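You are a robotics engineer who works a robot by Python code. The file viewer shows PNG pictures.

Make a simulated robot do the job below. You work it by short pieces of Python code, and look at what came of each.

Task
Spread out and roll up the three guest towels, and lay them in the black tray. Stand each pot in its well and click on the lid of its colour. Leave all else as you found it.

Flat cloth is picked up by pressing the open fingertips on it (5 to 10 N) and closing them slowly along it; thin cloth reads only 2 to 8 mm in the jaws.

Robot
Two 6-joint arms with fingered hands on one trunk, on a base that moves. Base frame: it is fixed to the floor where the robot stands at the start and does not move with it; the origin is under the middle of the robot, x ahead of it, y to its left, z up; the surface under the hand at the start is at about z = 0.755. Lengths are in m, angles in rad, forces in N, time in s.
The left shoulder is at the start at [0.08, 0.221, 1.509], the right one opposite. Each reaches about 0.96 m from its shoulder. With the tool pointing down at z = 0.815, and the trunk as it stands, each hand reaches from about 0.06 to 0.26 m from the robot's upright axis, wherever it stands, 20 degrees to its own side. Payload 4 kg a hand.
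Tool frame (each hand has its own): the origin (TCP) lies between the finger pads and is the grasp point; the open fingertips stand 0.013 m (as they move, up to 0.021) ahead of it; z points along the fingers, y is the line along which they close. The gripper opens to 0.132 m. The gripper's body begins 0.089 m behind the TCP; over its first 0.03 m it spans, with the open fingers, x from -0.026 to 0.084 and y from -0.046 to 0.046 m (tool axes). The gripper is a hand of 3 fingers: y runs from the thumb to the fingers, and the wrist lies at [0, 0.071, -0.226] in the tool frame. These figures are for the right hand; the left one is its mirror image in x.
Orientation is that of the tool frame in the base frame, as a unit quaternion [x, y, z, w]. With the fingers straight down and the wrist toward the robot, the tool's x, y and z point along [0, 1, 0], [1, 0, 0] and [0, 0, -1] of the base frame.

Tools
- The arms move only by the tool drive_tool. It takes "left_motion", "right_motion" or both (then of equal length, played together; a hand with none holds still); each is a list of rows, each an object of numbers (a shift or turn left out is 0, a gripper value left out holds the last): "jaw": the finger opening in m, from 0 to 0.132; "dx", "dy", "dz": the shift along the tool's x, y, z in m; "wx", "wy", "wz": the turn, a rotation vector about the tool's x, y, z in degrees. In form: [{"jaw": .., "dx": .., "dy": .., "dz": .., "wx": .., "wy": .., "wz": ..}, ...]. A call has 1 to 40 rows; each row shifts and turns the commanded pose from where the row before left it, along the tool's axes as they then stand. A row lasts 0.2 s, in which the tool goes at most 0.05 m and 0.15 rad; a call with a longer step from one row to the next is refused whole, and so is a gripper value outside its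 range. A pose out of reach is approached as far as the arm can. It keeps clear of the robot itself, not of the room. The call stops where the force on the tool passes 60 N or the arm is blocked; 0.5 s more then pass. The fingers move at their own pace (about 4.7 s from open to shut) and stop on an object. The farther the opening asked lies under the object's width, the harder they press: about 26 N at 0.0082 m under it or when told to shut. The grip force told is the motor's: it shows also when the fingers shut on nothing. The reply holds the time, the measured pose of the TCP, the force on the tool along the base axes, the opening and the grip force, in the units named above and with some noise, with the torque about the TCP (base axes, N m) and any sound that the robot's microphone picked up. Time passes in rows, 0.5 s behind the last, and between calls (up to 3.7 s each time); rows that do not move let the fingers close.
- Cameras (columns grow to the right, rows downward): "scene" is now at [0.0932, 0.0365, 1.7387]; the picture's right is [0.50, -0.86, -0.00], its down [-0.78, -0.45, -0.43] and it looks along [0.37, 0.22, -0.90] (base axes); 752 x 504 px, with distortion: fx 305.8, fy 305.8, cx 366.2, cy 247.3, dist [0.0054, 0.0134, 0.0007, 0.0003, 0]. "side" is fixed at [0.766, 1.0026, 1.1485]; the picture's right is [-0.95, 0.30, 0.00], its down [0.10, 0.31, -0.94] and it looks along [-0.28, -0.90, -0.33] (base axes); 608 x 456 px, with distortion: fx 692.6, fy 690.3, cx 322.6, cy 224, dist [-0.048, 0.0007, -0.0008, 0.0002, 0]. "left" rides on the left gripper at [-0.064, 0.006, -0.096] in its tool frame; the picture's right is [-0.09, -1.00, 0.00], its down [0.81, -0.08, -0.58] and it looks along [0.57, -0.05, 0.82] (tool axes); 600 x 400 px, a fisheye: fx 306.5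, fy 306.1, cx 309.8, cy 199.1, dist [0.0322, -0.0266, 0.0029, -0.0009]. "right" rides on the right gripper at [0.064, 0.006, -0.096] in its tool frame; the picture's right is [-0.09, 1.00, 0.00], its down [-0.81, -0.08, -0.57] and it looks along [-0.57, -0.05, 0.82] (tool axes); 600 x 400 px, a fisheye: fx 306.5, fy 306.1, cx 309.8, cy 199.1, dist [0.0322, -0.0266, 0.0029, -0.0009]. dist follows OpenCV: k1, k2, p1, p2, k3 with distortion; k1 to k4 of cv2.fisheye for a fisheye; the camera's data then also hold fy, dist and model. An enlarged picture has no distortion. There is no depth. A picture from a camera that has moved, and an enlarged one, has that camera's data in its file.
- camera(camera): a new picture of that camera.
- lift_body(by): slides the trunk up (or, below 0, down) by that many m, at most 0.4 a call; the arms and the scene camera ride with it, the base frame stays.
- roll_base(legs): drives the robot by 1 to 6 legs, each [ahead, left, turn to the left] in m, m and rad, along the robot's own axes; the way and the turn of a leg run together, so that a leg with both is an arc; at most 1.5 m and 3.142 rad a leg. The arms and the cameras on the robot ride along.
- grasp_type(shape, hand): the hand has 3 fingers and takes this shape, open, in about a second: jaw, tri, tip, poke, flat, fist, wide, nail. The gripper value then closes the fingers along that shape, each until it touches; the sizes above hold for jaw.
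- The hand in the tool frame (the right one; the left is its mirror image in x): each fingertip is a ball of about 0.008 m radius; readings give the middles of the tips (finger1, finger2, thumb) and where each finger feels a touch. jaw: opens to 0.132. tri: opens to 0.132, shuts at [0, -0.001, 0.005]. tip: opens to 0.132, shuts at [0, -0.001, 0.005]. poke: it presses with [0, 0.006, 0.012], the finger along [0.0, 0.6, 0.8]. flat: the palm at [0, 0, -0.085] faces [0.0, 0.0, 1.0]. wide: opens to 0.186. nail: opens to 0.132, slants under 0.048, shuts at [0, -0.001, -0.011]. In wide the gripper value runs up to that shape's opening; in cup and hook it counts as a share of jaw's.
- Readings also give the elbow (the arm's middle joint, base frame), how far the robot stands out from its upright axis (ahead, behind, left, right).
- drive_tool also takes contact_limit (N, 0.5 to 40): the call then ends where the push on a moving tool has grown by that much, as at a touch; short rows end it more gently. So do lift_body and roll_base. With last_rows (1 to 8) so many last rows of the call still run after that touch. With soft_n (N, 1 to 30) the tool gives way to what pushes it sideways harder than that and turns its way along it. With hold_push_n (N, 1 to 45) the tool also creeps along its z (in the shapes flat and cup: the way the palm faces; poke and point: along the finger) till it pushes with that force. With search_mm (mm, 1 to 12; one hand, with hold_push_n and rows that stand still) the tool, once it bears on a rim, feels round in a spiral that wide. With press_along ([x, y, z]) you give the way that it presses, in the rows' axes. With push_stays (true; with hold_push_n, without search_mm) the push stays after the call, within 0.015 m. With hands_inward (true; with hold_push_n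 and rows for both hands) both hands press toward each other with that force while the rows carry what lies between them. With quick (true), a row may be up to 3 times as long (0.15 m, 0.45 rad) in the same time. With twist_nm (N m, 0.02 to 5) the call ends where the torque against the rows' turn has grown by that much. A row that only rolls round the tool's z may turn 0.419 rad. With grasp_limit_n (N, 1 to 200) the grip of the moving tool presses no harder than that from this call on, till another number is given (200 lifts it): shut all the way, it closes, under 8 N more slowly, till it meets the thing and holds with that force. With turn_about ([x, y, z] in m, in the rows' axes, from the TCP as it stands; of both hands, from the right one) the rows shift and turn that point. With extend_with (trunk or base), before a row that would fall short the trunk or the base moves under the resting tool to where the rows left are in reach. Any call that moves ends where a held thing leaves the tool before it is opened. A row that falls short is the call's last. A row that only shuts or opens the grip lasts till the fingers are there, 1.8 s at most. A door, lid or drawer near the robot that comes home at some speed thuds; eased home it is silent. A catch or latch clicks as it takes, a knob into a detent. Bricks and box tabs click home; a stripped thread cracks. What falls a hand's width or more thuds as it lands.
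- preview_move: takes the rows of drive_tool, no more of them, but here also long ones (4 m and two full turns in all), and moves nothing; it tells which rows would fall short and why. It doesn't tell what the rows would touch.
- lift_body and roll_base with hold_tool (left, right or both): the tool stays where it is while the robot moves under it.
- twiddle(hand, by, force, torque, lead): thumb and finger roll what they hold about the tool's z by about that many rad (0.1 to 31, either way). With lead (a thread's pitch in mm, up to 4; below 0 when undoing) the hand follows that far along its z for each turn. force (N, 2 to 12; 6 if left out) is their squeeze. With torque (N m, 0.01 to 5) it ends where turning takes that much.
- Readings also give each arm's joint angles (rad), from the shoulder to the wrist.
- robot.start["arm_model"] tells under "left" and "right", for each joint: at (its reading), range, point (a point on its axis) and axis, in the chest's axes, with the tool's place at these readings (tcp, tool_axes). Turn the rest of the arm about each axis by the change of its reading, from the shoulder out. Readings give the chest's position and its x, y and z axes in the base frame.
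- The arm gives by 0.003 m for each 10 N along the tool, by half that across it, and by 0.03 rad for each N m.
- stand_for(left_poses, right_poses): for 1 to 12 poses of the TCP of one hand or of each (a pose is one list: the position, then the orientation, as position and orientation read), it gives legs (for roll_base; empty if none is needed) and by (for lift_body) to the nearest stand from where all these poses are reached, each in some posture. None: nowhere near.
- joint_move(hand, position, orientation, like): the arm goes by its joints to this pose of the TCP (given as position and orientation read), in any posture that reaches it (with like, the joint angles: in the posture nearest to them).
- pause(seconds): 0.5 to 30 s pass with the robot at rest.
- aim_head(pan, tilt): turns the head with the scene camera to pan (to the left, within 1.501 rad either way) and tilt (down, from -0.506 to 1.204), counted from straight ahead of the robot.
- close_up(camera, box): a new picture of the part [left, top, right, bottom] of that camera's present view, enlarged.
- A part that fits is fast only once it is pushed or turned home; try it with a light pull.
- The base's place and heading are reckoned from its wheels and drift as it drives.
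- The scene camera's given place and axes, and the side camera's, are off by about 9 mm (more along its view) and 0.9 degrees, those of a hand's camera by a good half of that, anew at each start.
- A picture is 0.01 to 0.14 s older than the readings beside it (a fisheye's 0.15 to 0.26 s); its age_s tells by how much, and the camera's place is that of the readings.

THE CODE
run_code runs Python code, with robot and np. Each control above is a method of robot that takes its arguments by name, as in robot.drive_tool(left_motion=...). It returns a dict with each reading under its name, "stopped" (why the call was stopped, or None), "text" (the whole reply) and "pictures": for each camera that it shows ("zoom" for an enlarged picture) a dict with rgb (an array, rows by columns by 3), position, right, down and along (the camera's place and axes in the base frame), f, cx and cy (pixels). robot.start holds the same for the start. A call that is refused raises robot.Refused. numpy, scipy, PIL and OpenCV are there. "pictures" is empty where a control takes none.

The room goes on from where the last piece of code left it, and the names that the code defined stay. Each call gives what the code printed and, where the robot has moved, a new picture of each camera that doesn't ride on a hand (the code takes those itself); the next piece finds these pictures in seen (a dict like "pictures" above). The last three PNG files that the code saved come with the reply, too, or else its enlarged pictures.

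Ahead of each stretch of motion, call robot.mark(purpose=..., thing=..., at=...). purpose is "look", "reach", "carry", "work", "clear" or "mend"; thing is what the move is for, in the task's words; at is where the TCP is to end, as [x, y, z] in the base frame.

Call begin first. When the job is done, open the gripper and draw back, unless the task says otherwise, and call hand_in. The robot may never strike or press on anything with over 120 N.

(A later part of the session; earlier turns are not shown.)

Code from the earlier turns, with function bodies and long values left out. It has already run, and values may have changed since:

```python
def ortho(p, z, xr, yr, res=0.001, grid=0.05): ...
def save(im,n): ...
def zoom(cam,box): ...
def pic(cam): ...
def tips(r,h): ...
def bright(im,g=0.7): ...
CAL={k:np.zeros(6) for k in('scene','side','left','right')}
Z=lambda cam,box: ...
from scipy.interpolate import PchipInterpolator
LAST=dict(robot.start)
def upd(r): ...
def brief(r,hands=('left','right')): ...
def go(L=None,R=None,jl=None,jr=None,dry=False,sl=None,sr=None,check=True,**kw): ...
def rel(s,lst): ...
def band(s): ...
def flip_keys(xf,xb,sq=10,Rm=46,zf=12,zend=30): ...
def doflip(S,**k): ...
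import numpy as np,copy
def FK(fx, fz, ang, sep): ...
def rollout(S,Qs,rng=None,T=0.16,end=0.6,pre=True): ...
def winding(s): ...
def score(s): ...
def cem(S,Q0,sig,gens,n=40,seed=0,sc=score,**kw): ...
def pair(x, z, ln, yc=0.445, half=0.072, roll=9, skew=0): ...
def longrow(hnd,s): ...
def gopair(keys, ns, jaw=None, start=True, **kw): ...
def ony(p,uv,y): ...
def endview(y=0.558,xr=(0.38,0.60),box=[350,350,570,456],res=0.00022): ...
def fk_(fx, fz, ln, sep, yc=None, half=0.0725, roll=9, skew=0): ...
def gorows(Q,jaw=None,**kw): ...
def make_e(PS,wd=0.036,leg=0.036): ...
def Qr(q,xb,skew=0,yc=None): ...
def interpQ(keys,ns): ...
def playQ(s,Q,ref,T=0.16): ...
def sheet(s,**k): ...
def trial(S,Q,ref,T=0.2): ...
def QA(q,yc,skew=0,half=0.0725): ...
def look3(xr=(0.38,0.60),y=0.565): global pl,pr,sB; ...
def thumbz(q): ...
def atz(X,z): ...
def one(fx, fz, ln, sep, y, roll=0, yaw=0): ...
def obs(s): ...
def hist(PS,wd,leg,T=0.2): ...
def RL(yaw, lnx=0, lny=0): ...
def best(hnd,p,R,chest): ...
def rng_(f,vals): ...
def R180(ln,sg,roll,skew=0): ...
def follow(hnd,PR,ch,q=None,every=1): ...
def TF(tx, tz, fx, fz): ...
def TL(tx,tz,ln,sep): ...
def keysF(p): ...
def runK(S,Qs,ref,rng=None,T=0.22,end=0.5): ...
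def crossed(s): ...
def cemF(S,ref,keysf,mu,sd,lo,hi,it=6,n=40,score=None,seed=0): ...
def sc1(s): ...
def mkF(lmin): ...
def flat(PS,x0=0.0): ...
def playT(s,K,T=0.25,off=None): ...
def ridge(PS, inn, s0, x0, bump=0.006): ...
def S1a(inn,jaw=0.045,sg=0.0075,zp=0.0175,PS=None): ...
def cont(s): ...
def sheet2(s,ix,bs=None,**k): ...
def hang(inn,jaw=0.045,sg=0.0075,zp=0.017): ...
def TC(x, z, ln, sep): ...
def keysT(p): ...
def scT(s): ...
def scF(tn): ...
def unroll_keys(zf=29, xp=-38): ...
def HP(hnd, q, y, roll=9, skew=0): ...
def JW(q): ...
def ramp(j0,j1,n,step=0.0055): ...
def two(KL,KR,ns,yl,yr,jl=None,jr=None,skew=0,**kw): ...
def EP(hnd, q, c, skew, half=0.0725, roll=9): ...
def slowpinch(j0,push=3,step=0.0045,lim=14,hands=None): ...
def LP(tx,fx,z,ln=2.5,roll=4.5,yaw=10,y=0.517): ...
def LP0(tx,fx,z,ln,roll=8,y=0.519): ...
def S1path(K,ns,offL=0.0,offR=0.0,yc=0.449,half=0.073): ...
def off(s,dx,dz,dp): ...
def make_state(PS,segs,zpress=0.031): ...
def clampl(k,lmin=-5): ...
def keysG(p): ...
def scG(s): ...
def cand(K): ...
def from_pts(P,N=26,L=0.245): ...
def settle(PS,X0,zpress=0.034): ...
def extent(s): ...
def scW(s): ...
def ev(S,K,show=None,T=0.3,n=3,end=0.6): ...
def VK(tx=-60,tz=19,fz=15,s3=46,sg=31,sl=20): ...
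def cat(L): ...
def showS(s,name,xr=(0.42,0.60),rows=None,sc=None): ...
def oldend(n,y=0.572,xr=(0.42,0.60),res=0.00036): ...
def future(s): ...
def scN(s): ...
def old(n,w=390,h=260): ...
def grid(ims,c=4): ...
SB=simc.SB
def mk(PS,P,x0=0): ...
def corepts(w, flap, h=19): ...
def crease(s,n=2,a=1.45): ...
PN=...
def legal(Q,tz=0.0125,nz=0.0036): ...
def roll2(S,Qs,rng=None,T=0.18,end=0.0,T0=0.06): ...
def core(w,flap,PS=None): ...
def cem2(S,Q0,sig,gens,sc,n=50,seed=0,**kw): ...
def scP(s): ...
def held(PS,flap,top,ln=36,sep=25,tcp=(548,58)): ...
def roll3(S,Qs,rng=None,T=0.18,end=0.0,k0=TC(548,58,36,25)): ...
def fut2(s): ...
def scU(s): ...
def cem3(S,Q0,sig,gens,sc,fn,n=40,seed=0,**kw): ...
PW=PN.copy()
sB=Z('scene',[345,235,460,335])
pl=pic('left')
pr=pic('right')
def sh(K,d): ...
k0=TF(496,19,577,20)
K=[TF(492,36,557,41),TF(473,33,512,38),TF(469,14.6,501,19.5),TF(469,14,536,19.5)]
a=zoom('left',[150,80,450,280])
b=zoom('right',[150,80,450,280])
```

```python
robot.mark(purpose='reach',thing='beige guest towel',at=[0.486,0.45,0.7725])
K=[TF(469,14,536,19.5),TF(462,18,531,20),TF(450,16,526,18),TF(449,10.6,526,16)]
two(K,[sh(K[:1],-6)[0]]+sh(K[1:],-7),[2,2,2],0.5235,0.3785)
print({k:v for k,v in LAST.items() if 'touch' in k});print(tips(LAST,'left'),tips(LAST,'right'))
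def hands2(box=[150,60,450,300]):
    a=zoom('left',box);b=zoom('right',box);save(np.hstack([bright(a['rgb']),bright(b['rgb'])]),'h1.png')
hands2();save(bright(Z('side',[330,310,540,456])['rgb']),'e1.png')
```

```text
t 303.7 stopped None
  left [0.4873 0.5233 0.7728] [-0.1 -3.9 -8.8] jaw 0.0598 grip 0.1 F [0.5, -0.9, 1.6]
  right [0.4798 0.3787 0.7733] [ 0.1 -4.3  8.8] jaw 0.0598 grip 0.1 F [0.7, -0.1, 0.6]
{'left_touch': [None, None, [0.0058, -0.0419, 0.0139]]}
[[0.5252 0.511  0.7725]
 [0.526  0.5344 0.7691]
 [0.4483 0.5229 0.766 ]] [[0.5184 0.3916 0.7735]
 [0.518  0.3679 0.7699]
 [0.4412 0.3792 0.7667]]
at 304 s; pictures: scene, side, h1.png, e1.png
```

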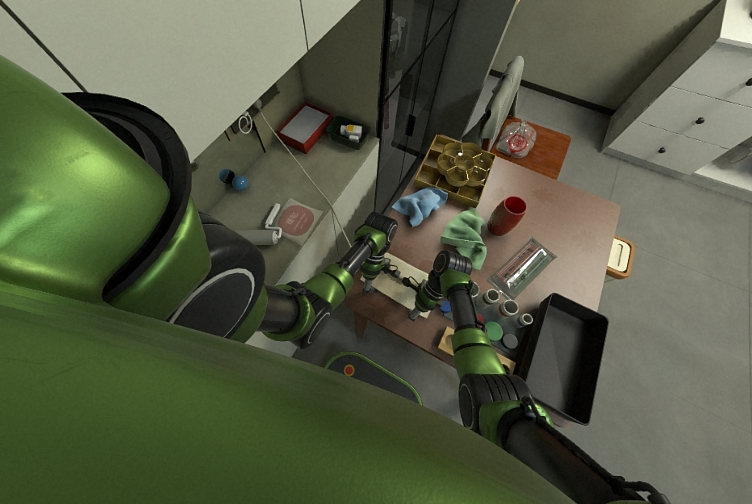

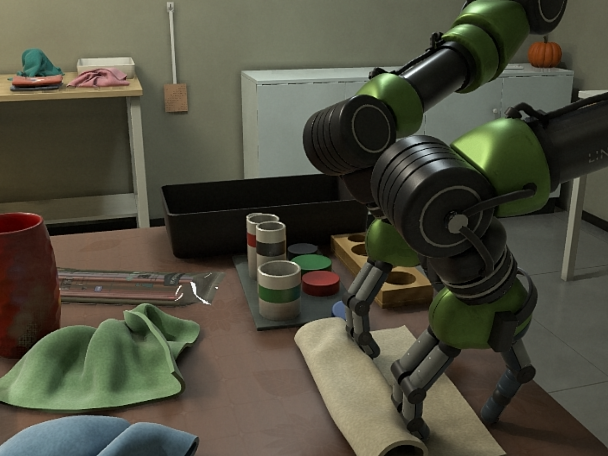

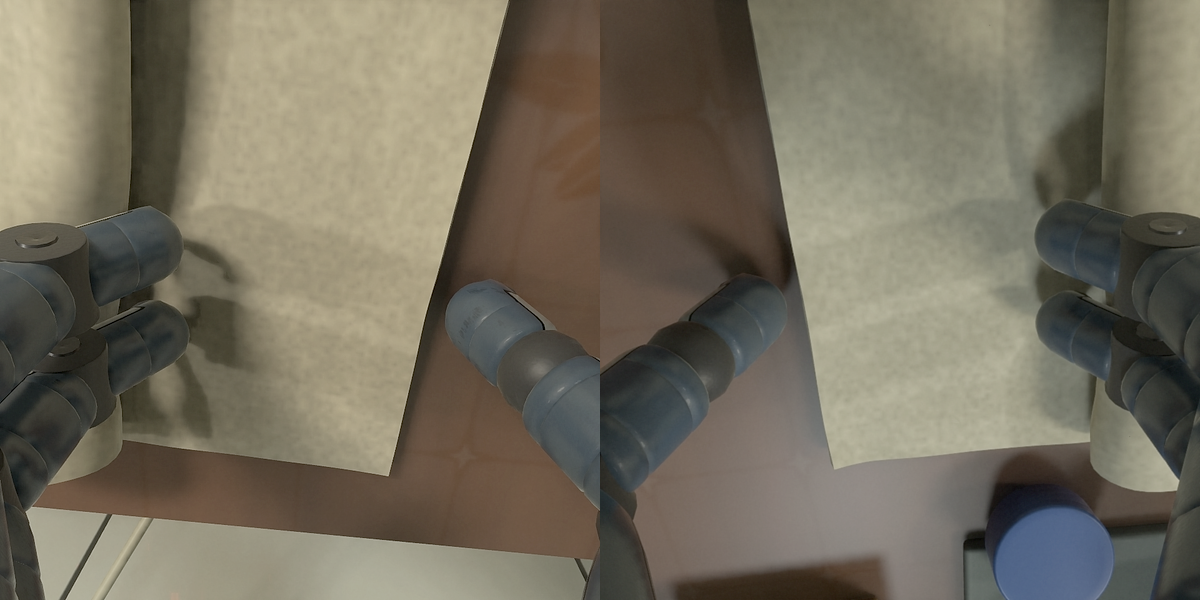

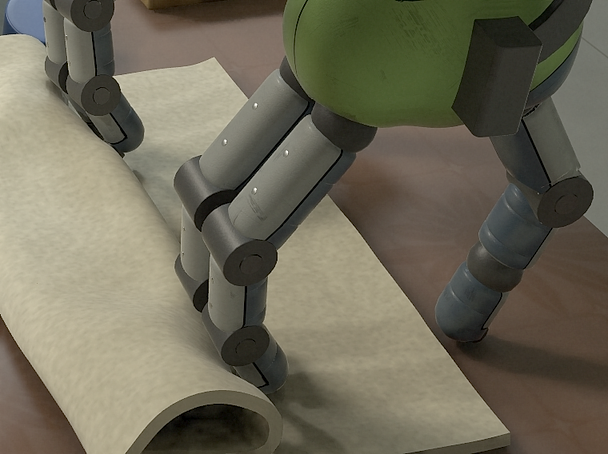

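```python
robot.mark(purpose='work',thing='beige guest towel',at=[0.503,0.45,0.7725])
def ridge_rows(j0,j1,first=0.9):
    n=int(round((j0-j1)/0.006));rows=[{'wx':first},{'dz':0.0},{'dz':0.0}]
    for i in range(n):rows+=[{'jaw':float(j0+(j1-j0)*(i+1)/n),'wx':-0.6,'dy':0.0022},{'dz':0.0}]
    return rows
rows=ridge_rows(0.06,0.024)
r=upd(robot.drive_tool(left_motion=rows,right_motion=rows,hold_push_n=3,grasp_limit_n=14));brief(r)
print({k:v for k,v in LAST.items() if 'touch' in k});print(tips(LAST,'left'),tips(LAST,'right'))
hands2();save(bright(Z('side',[330,310,540,456])['rgb']),'e1.png')
```

```text
t 307.3 stopped None
  left [0.5002 0.5231 0.7709] [ 0.2 -6.8 -8.9] jaw 0.0214 grip 1.7 F [-0.5, -0.8, 2.1]
  right [0.4929 0.3791 0.7714] [-0.3 -7.   8.8] jaw 0.0198 grip 1.2 F [-0.3, -0.1, 2.8]
{'left_touch': [None, None, [0.0057, -0.0171, 0.0125]], 'right_touch': [None, None, [-0.0052, -0.0186, 0.0152]]}
[[0.5177 0.5108 0.7712]
 [0.5168 0.5338 0.7679]
 [0.4849 0.522  0.7661]] [[0.5094 0.3916 0.7715]
 [0.5094 0.3674 0.7676]
 [0.4773 0.379  0.7668]]
at 307 s; pictures: scene, side, h1.png, e1.png
```

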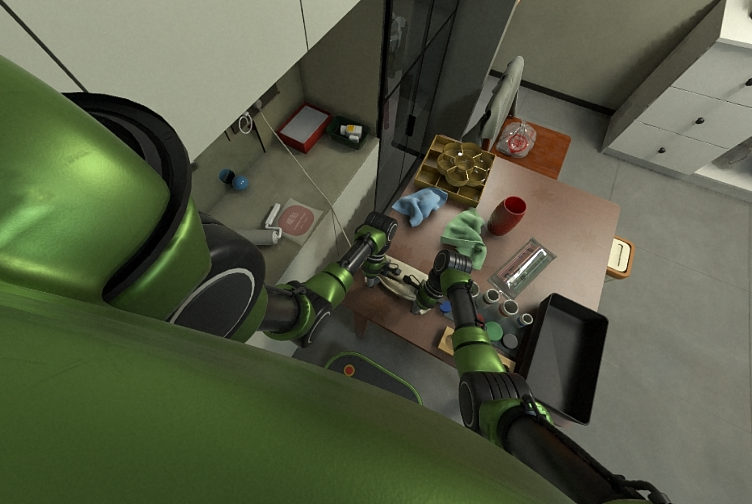

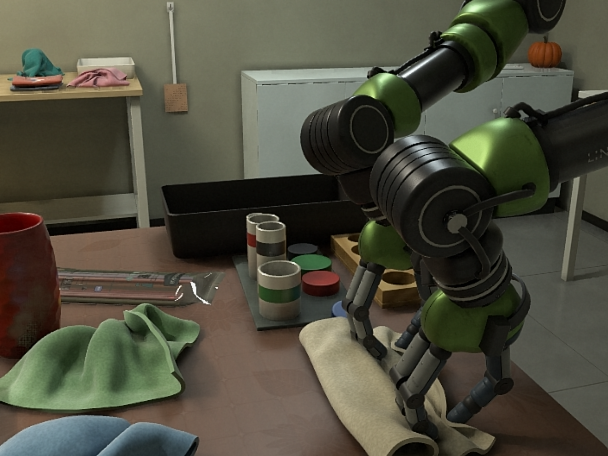

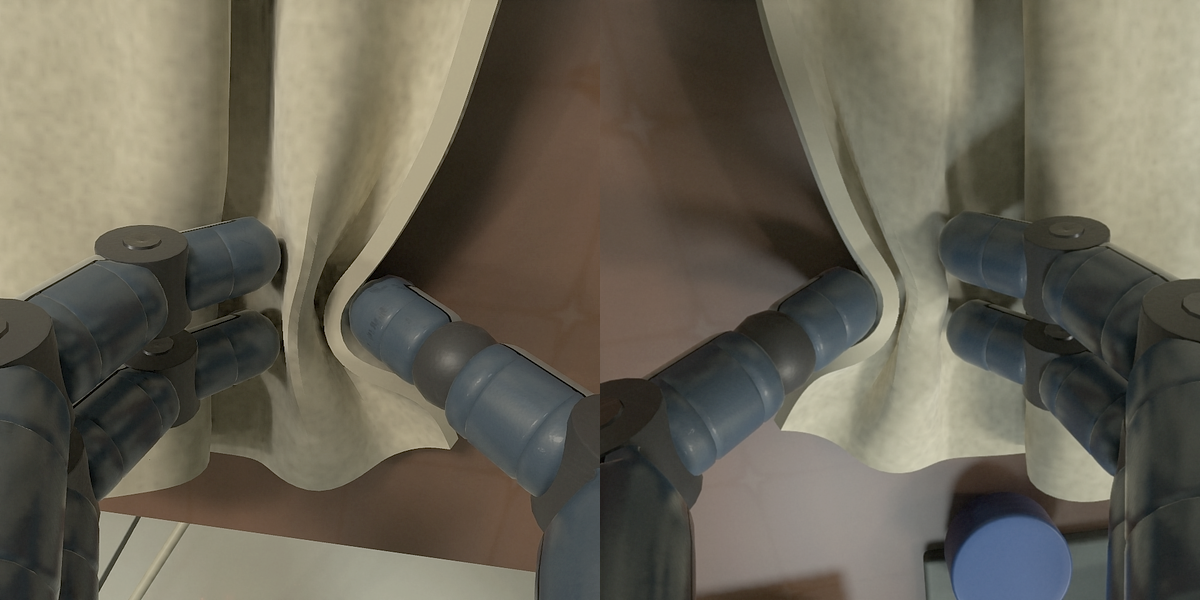

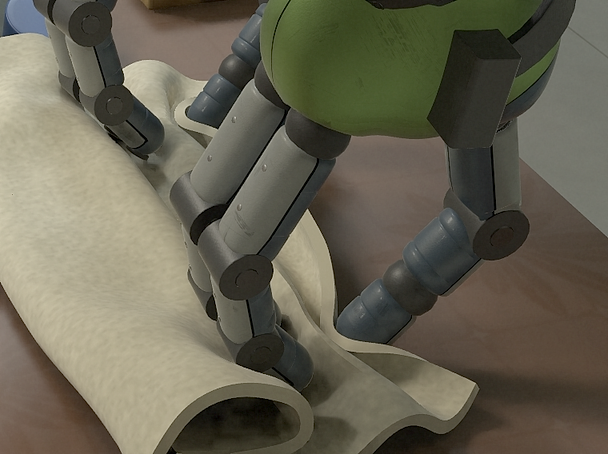

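```python
robot.mark(purpose='mend',thing='beige guest towel',at=[0.49,0.45,0.79])
KL=[TF(485,10.6,517.5,14.1),TF(472,13,518,17),TF(466,24,518,26),TF(467,31,518,33)]
two(KL,sh(KL,-7.5),[2,2,1],0.5235,0.3785,grasp_limit_n=14)
hands2();save(bright(Z('side',[330,310,540,456])['rgb']),'e1.png')
sB=Z('scene',[345,235,460,335]);save(ortho(sB,0.76,(0.40,0.60),(0.30,0.60),0.0003,0.02),'o1.png')
```

```text
t 309.0 stopped None
  left [0.4929 0.5229 0.7916] [ 0.2 -2.3 -8.9] jaw 0.0357 grip 0.2 F [0.5, -0.4, -1.1]
  right [0.4848 0.3783 0.7909] [-0.2 -2.   9.3] jaw 0.0363 grip 0.0 F [0.4, -0.1, 0.2]
at 309 s; pictures: scene, side, h1.png, e1.png, o1.png
```

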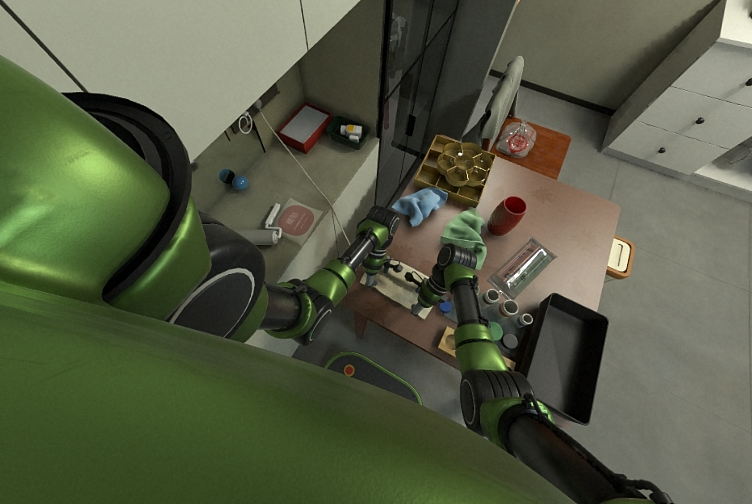

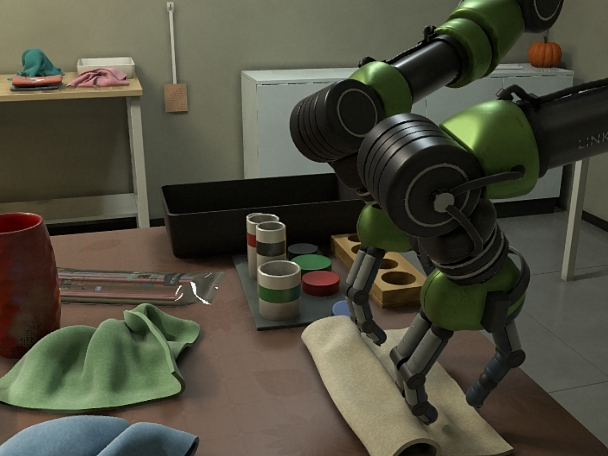

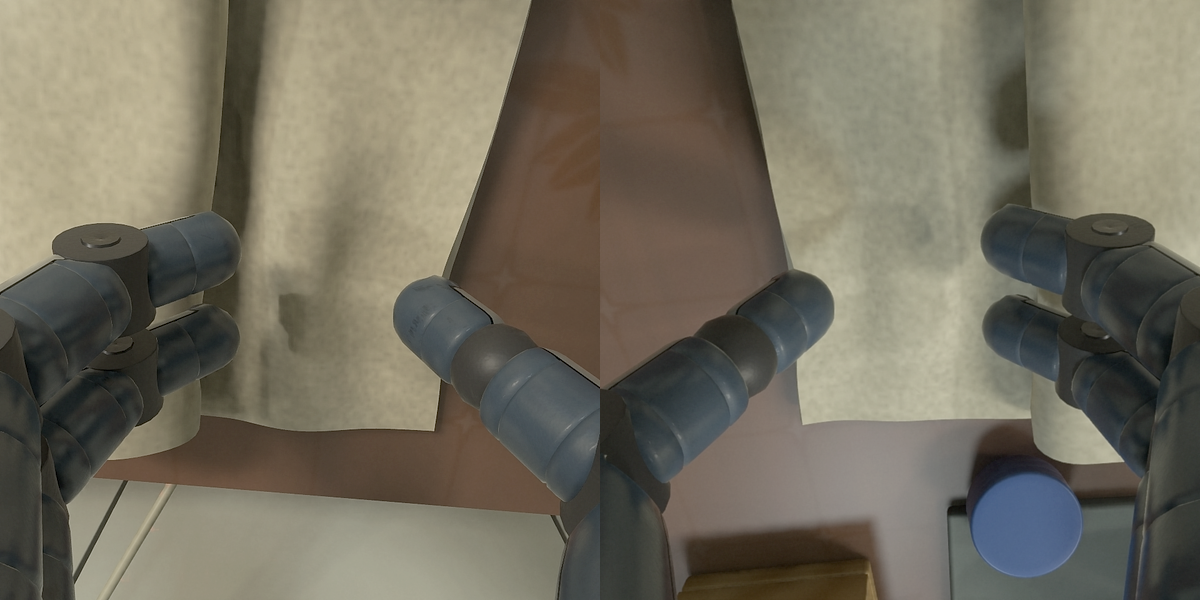

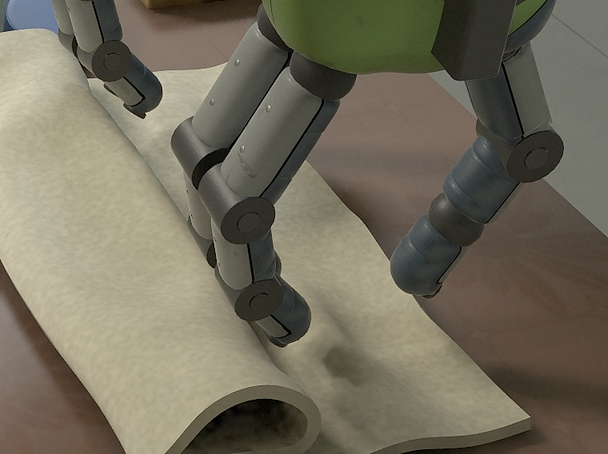

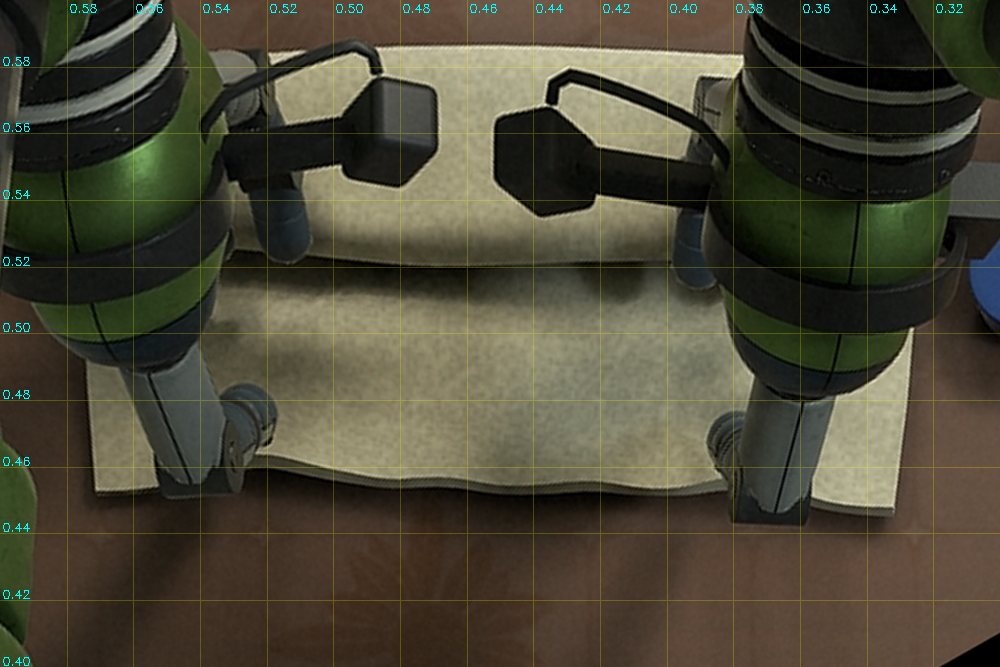

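```python
robot.mark(purpose='work',thing='beige guest towel',at=[0.49,0.45,0.773])
KL=[TF(467,31,518,33),TF(469,14,519,16)]
two(KL,sh(KL[:1],-7.5)+sh(KL[1:],-6),[2],0.5235,0.3785)
rows=[{'dz':0.0}]*3
for j in(0.029,0.024,0.019,0.014):rows+=[{'jaw':j,'wx':-0.2},{'dz':0.0}]
r=upd(robot.drive_tool(left_motion=rows,right_motion=rows,hold_push_n=6,grasp_limit_n=14));brief(r)
print({k:v for k,v in LAST.items() if 'touch' in k});print(tips(LAST,'left'),tips(LAST,'right'))
hands2();save(bright(Z('side',[330,310,540,456])['rgb']),'e1.png')
```

```text
t 309.9 stopped None
  left [0.4934 0.524  0.7746] [ 0.3 -2.2 -8.9] jaw 0.0316 grip 0.1 F [0.7, 0.0, 0.9]
  right [0.4887 0.3786 0.7757] [ 0.2 -2.2  8.8] jaw 0.0325 grip 0.0 F [0.2, 0.1, 0.6]
t 312.7 stopped None
  left [0.4955 0.5229 0.7701] [ 0.2 -3.2 -9. ] jaw 0.0099 grip 1.7 F [2.0, 0.3, 7.9]
  right [0.4892 0.3797 0.7713] [-0.3 -3.6  8.8] jaw 0.0127 grip 1.1 F [1.1, -1.8, 6.4]
{'left_touch': [None, None, [0.0057, -0.0171, 0.0125]], 'right_touch': [None, None, [-0.0052, -0.0186, 0.0152]]}
[[0.5054 0.5106 0.769 ]
 [0.5059 0.5342 0.766 ]
 [0.4862 0.5231 0.7673]] [[0.5017 0.3931 0.7697]
 [0.5033 0.3679 0.7661]
 [0.4779 0.3803 0.7667]]
at 313 s; pictures: scene, side, h1.png, e1.png
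```

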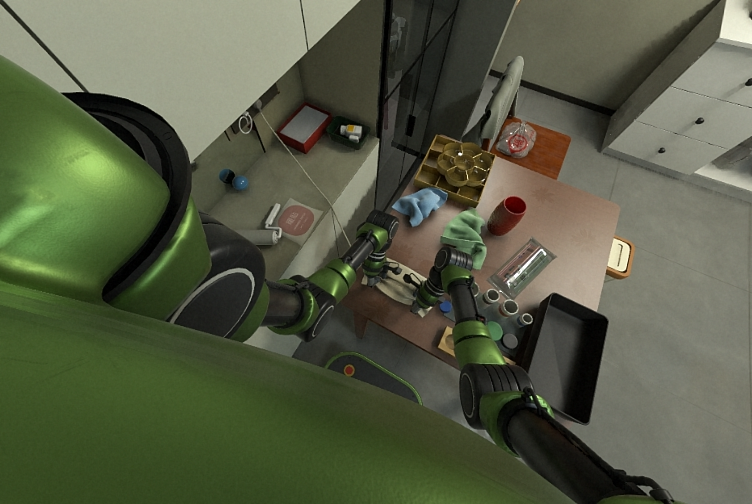

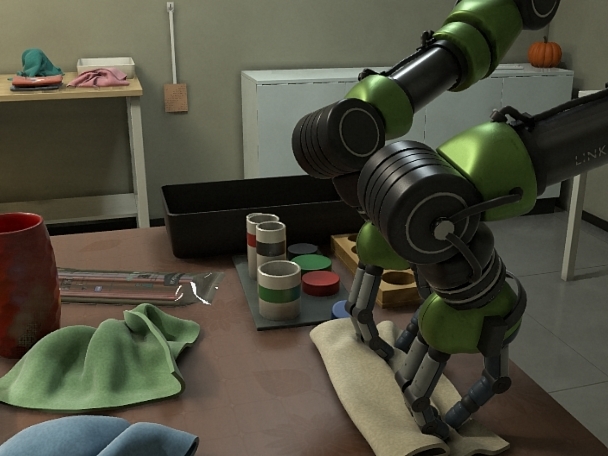

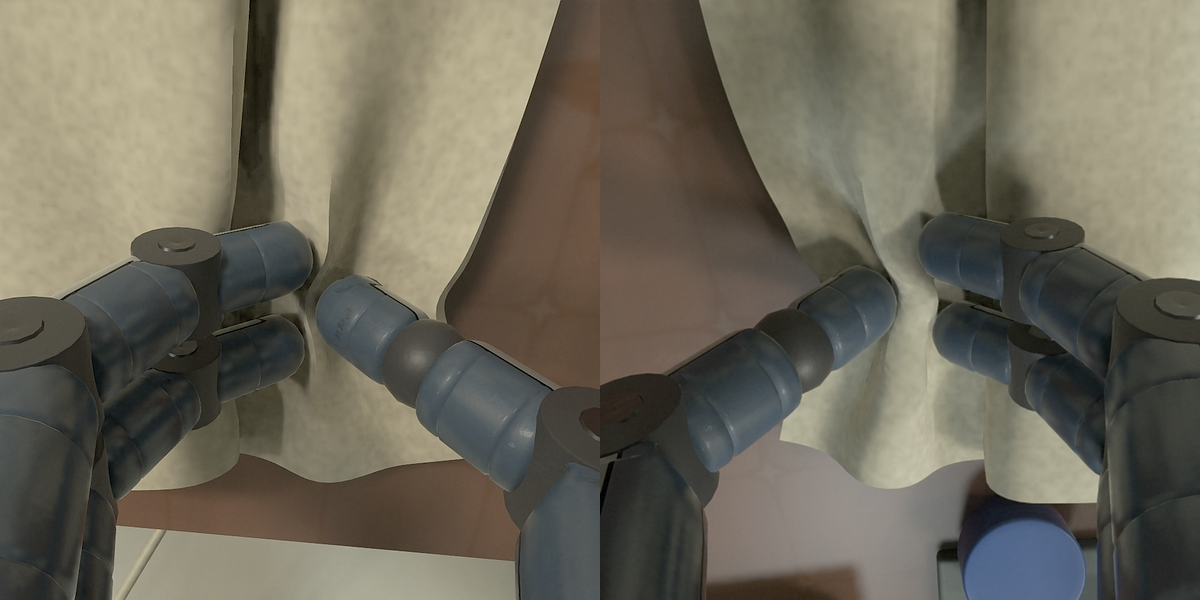

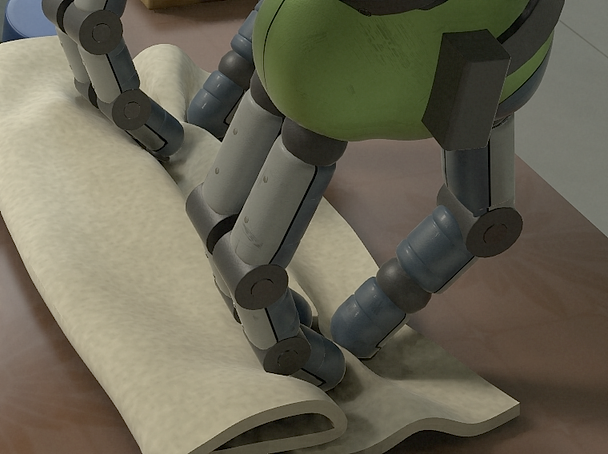

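```python
hands2([250,140,370,260]);save(bright(Z('side',[410,370,510,450])['rgb']),'e1.png');print(LAST['text'][:900])
```

```text
t: 312.7
left_position: [0.4955, 0.5229, 0.7701]
left_orientation: [0.705, 0.704, -0.036, 0.075]
left_ft_force: [2.0, 0.3, 7.9]
left_torque: [0.08, 0.1, -0.04]
left_grip_width: 0.0099
left_finger_force: 1.7
left_shape: jaw
left_fingertips: [[-0.0119, 0.0098, 0.0035], [0.0119, 0.0102, 0.0028], [0.0006, -0.0094, 0.0022]]
left_joint angles: [-0.049, 0.124, 0.0, 1.15, 0.166, -1.911, 0.002]
left_elbow: [0.237, 0.576, 1.134]
right_position: [0.4892, 0.3797, 0.7713]
right_orientation: [0.705, 0.705, 0.077, -0.032]
right_ft_force: [1.1, -1.8, 6.4]
right_torque: [-0.03, 0.01, 0.0]
right_grip_width: 0.0127
right_finger_force: 1.1
right_shape: jaw
right_fingertips: [[0.0129, 0.0123, 0.0044], [-0.0125, 0.0138, 0.0042], [-0.0001, -0.0116, 0.0039]]
right_joint angles: [-0.489, 0.267, 0.0, 0.963, 0.398, -1.747, 0.393]
right_elbow: [0.27, 0.202, 1.149]
left joints allow a turn about the tool's z of: [2.
at 313 s; pictures: h1.png, e1.png
```

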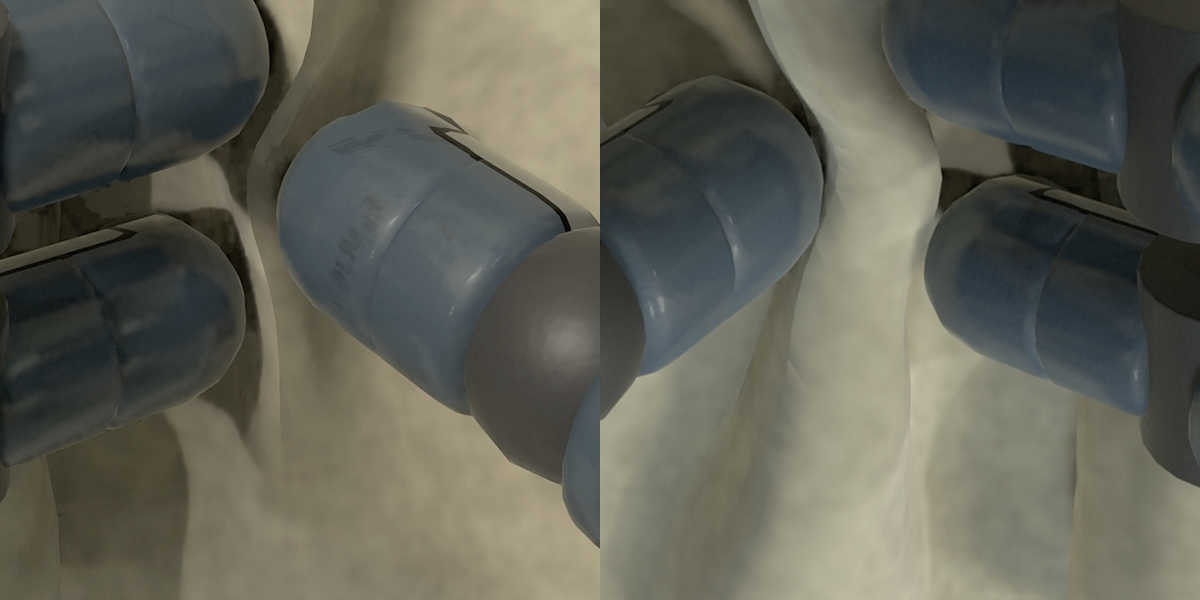

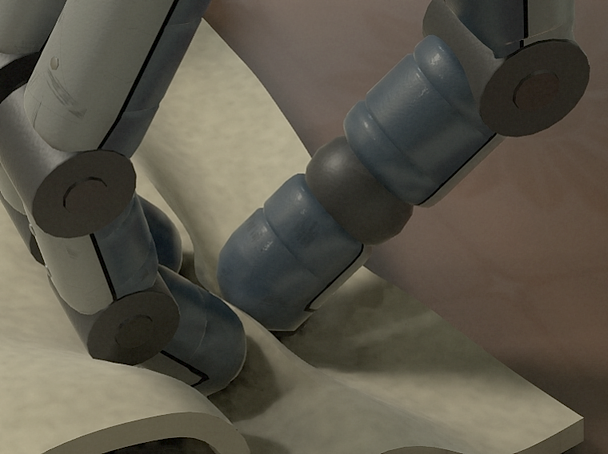

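```python
rows=[{'jaw':0.005},{'dz':0.0},{'jaw':0.0},{'dz':0.0},{'dz':0.0}]
r=upd(robot.drive_tool(left_motion=rows,right_motion=rows,hold_push_n=6,grasp_limit_n=14));brief(r)
robot.mark(purpose='work',thing='beige guest towel',at=[0.48,0.45,0.81])
L,R=S1path([(0.481,0.812,12)],[4],0,0,yc=0.451,half=0.0725)
L=[l+np.array([0.003,0,0,0,0,0])*(i+1)/4 for i,l in enumerate(L)];R=[l-np.array([0.003,0,0,0,0,0])*(i+1)/4 for i,l in enumerate(R)]
go(L,R)
hands2();save(bright(Z('side',[330,290,540,456])['rgb']),'e1.png')
```

```text
t 314.2 stopped None
  left [0.4953 0.5229 0.7702] [ 0.2 -3.2 -9. ] jaw 0.0077 grip 14.6 F [2.8, -0.3, 7.3]
  right [0.4899 0.3799 0.7708] [-0.3 -3.6  8.9] jaw 0.0096 grip 14.2 F [0.8, 0.1, 5.5]
t 315.5 stopped None
  left [0.4822 0.5231 0.8103] [ -0.3 -11.9  -8.8] jaw 0.0068 grip 14.5 F [0.8, -1.0, -0.7]
  right [0.4763 0.3786 0.811 ] [  0.2 -11.6   8.8] jaw 0.0065 grip 14.0 F [0.1, 0.9, 0.2]
at 316 s; pictures: scene, side, h1.png, e1.png
```

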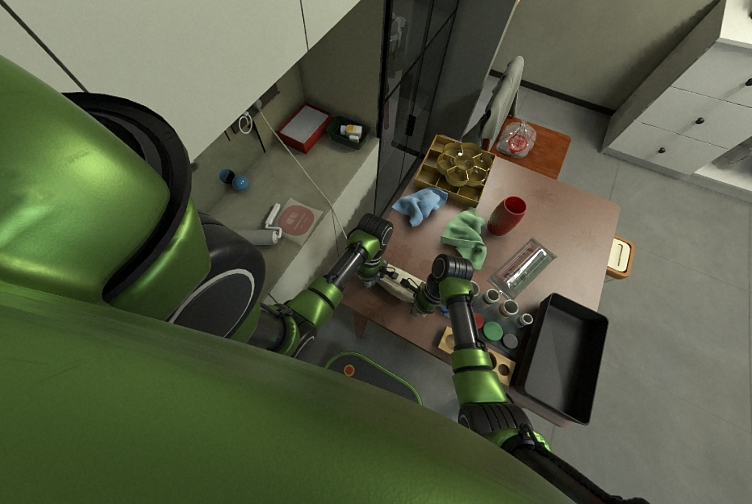

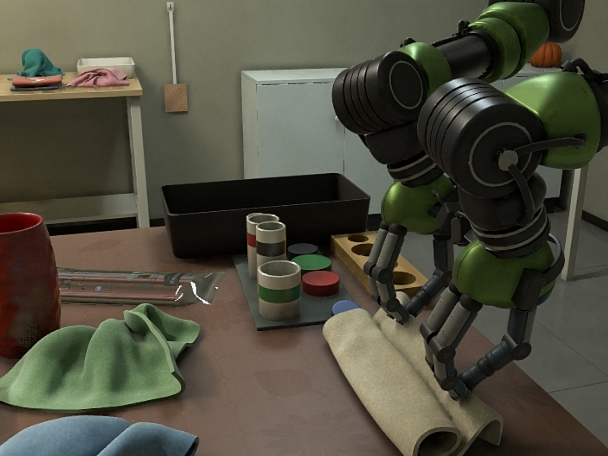

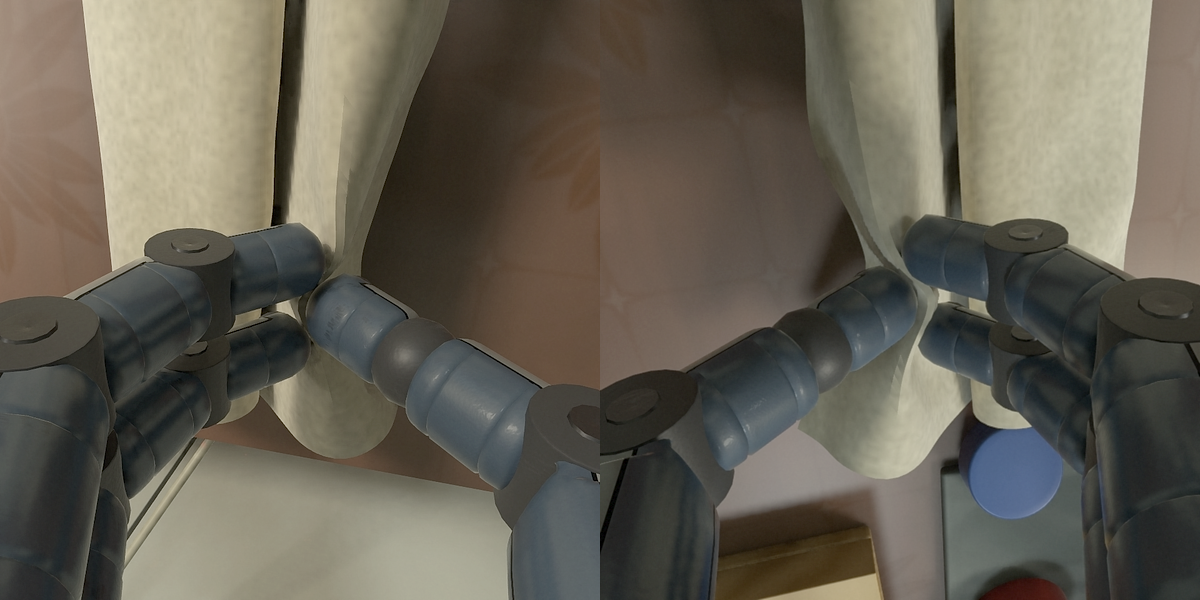

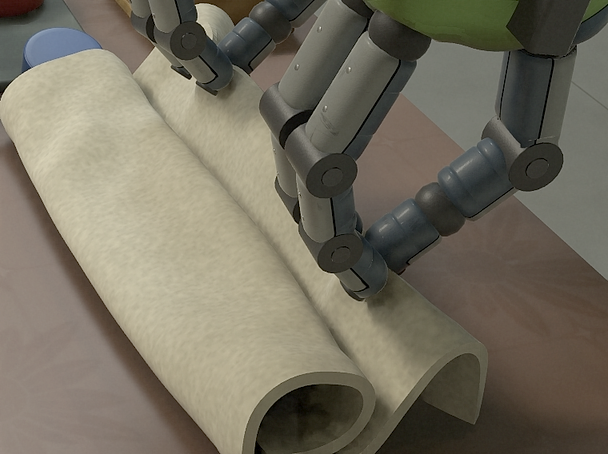

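```python
robot.mark(purpose='work',thing='beige guest towel',at=[0.322,0.451,0.935])
L,R=S1path([(0.455,0.90,29),(0.385,0.968,42),(0.325,0.962,45),(0.322,0.935,44)],[4,4,3,2],0,0,yc=0.451,half=0.0725)
go(L,R)
hands2([100,40,500,360]);save(bright(Z('side',[380,200,608,456])['rgb']),'e1.png')
```

```text
t 319.9 stopped None
  left [0.3226 0.5242 0.9346] [  0.3 -44.1  -9.3] jaw 0.0059 grip 14.0 F [0.3, -2.2, 0.3]
  right [0.3227 0.378  0.9348] [ -0.1 -44.    9.1] jaw 0.0062 grip 13.7 F [-1.0, 1.6, 0.5]
at 322 s; pictures: scene, side, h1.png, e1.png
```

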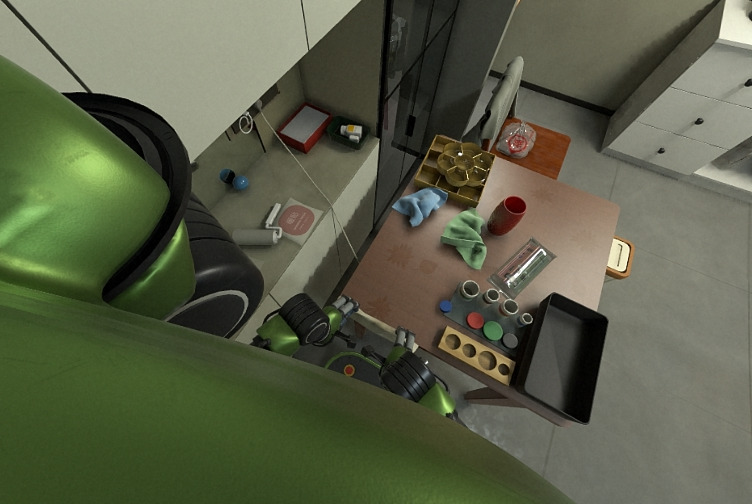

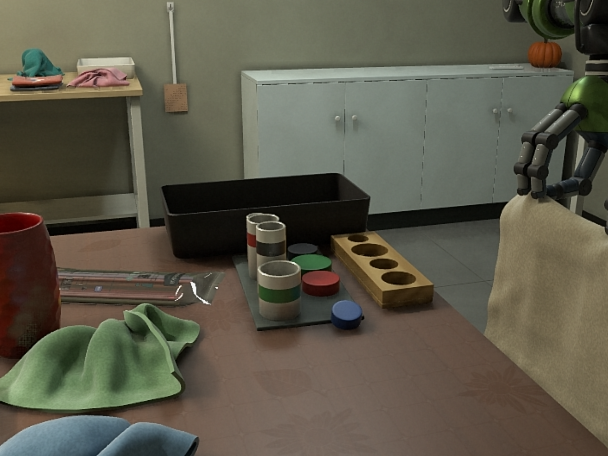

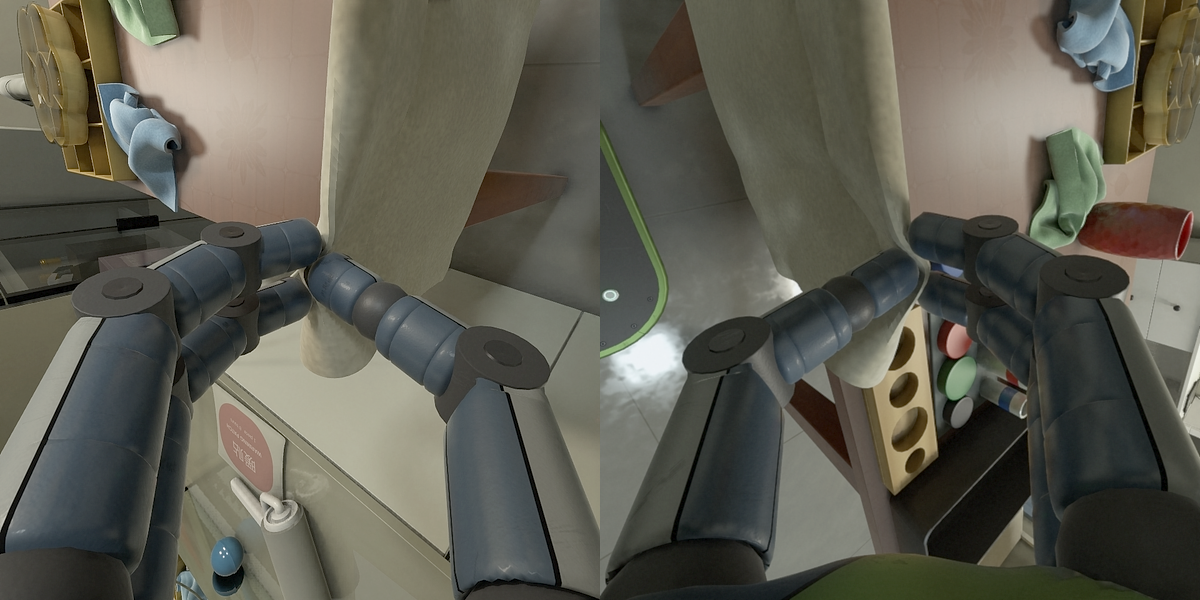

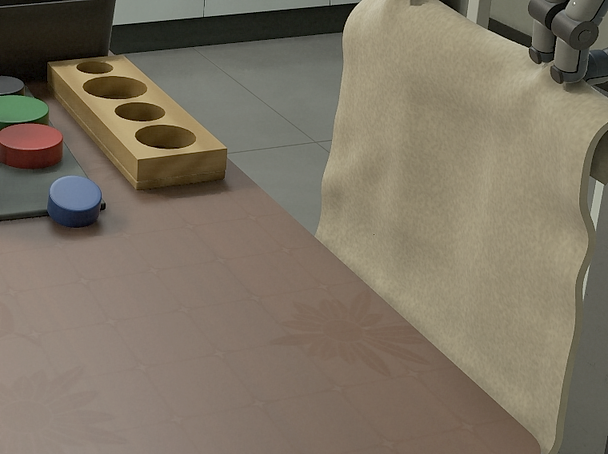

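```python
KEEP={'potsS':Z('scene',[430,270,545,345]),'rackS':Z('scene',[430,315,530,395]),'potsD':Z('side',[225,200,375,340]),'rackD':Z('side',[320,220,450,320])}
def held2(PS,flap,top,ln=25,sep=24,cz=70,cx=535):
    # crest at (cx,cz); returns the state and the hand's key
    N=26;ds=245/25;l=np.radians(ln);d=np.sin(l)-1j*np.cos(l);n=np.cos(l)+1j*np.sin(l);cr=cx+1j*cz;c=cr+top*d
    P=[cr+flap*d-6*n,cr+(top+3)*d-2.8*n,cr+4*d-2.6*n,cr,cr+4*d+2.6*n,cr+(top+6)*d+2.6*n]
    q=P[-1];P+=[q+6-16j,q.real+4+0.4j*q.imag,q.real-8+6j,q.real-25+2.4j,q.real-60+2.4j,q.real-260+2.4j]
    P=np.array(P);u=np.r_[0,np.cumsum(abs(np.diff(P)))];cs=PchipInterpolator(u,np.c_[P.real,P.imag],axis=0);q=cs(np.linspace(0,u[-1],2000))@np.array([1,1j])
    X=[q[0]];i=0
    for k in range(N-1):
        while abs(q[i]-X[-1])<ds:i+=1
        X.append(X[-1]+(q[i]-X[-1])/abs(q[i]-X[-1])*ds)
    s=SB(np.tile(np.array(X[::-1])/1e3,(len(PS),1)),PS);E=np.diff(s.X,axis=1);s.tp=np.angle(E[:,1:]*E[:,:-1].conj())
    f=c+n*sep/2;k=(f.real,f.imag,ln,sep);playQ(s,[k,k],np.zeros(s.B),0.5);s.frames=[];return s,k
Ha,ka=held2(np.vstack([PN[[0]],PW[[1,2]]]),40,7);Hb,kb=held2(np.vstack([PN[[3]],PW[[0,3]]]),39,14)
print(np.round(ka),np.round(kb),np.round(Ha.turns(),2),np.round(Hb.turns(),2))
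def CK(cx,cz,ln,sep,top):
    l=np.radians(ln);return (cx+top*np.sin(l)+sep/2*np.cos(l),cz-top*np.cos(l)+sep/2*np.sin(l),ln,sep)
def tk(top):return [CK(535,70,25,24,top),CK(562,50,15,24,top),CK(566,42,15,24,top),CK(552,38,30,24,top),CK(536,29,45,24,top),TF(515,17.5,546,31),TF(498,16,538,27),TF(498,46,538,57)]
s1=trial(Ha,tk(7),np.zeros(3),0.35);s2=trial(Hb,tk(14),np.zeros(3),0.35)
print(np.round(fut2(s1),2),np.round(fut2(s2),2))
showS(s1,'m1.png',xr=(0.47,0.62));showS(s2,'m2.png',xr=(0.47,0.62))
```

```text
[549.  69.  25.  24.] [552.  62.  25.  24.] [0.5 0.5 0.5] [0.77 0.77 0.77]
[[  1.93   1.68   1.9 ]
 [116.81 134.62 118.26]
 [  0.92   0.77   0.88]
 [ -0.29  -0.18  -0.17]] [[ 2.65  2.44  2.34]
 [83.12 90.01 94.43]
 [ 1.19  1.1   1.07]
 [-1.52  0.    0.  ]]
at 322 s; pictures: m1.png, m2.png
```

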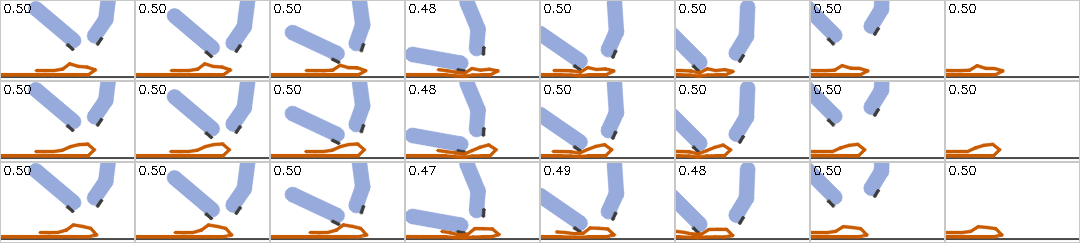

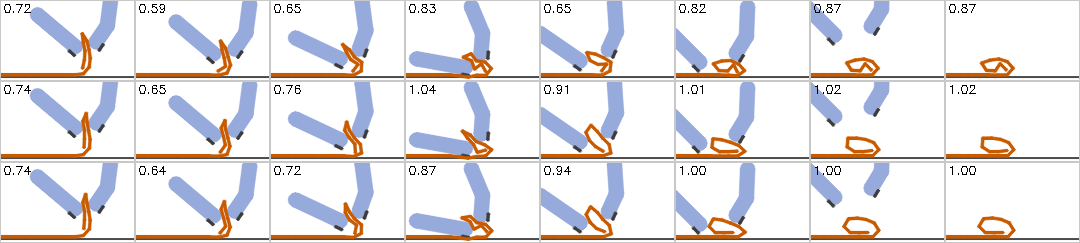

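```python
robot.mark(purpose='work',thing='beige guest towel',at=[0.545,0.451,0.82])
L,R=S1path([(0.385,0.925,40,0.3),(0.46,0.885,36,0.7),(0.52,0.845,35),(0.546,0.822,36)],[3,3,3,2],0.0,0.008,yc=0.451,half=0.0725)
go(L,R)
look3((0.44,0.62),0.574)
```

```text
t 324.6 stopped None
  left [0.5466 0.524  0.8209] [ -0.  -35.8  -8.9] jaw 0.0059 grip 14.1 F [0.3, -2.3, -0.8]
  right [0.5512 0.3787 0.8152] [  0.3 -35.9   9. ] jaw 0.0062 grip 13.9 F [-1.0, 0.9, 0.4]
at 325 s; pictures: scene, side, e1.png, h1.png, o1.png
```

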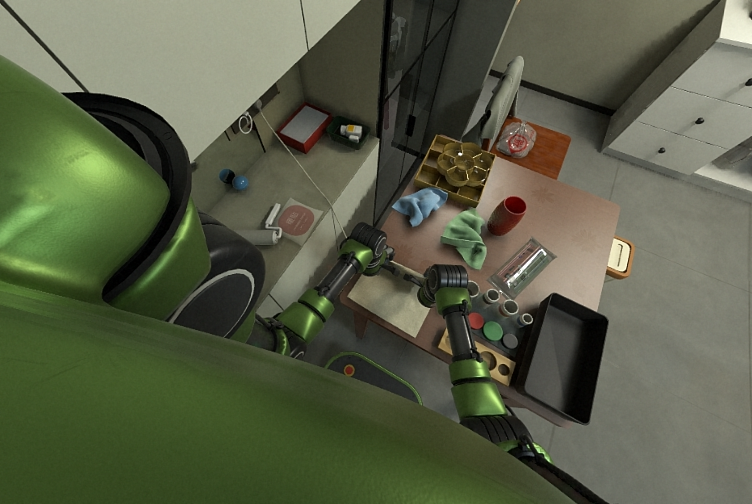

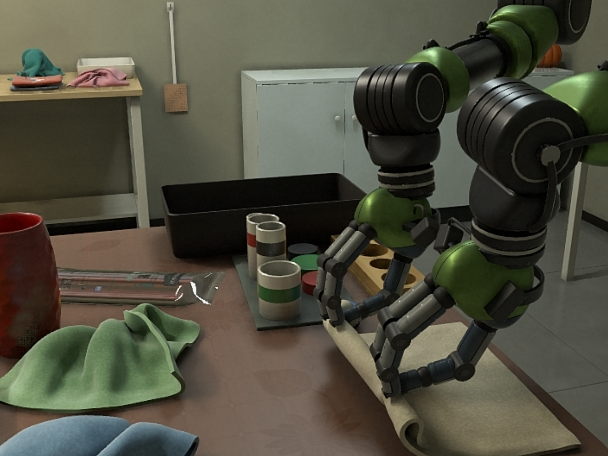

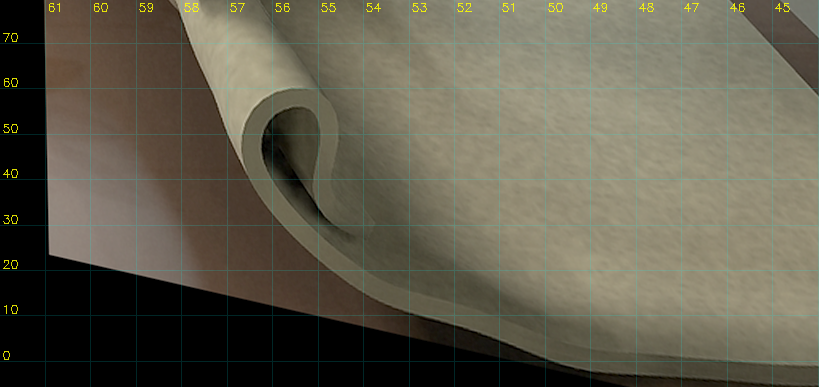

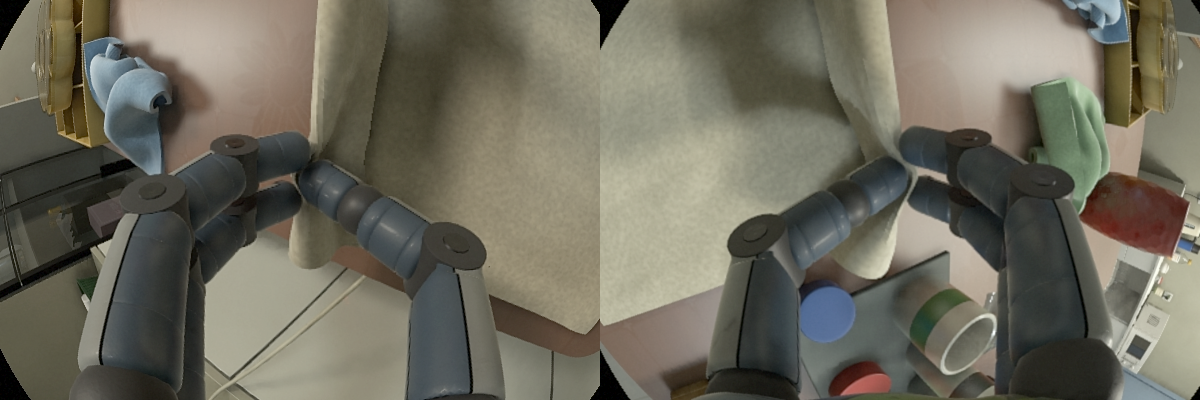

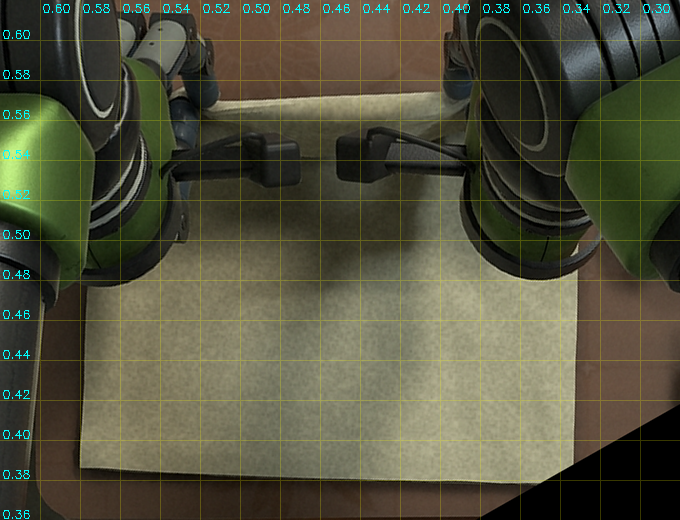

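```python
robot.mark(purpose='work',thing='beige guest towel',at=[0.518,0.451,0.815])
L,R=S1path([(0.516,0.8165,34)],[3],0.0,0.008,yc=0.451,half=0.0725)
go(L,R)
save(endview(0.577,(0.44,0.62)),'e1.png');hands2()
```

```text
t 326.4 stopped None
  left [0.5158 0.5231 0.8171] [  0.2 -34.1  -9.3] jaw 0.0059 grip 14.3 F [0.8, -1.9, 0.1]
  right [0.5208 0.3786 0.8101] [ -0.1 -34.1   9. ] jaw 0.0062 grip 13.7 F [-0.3, 1.3, 0.2]
at 326 s; pictures: scene, side, e1.png, h1.png
```

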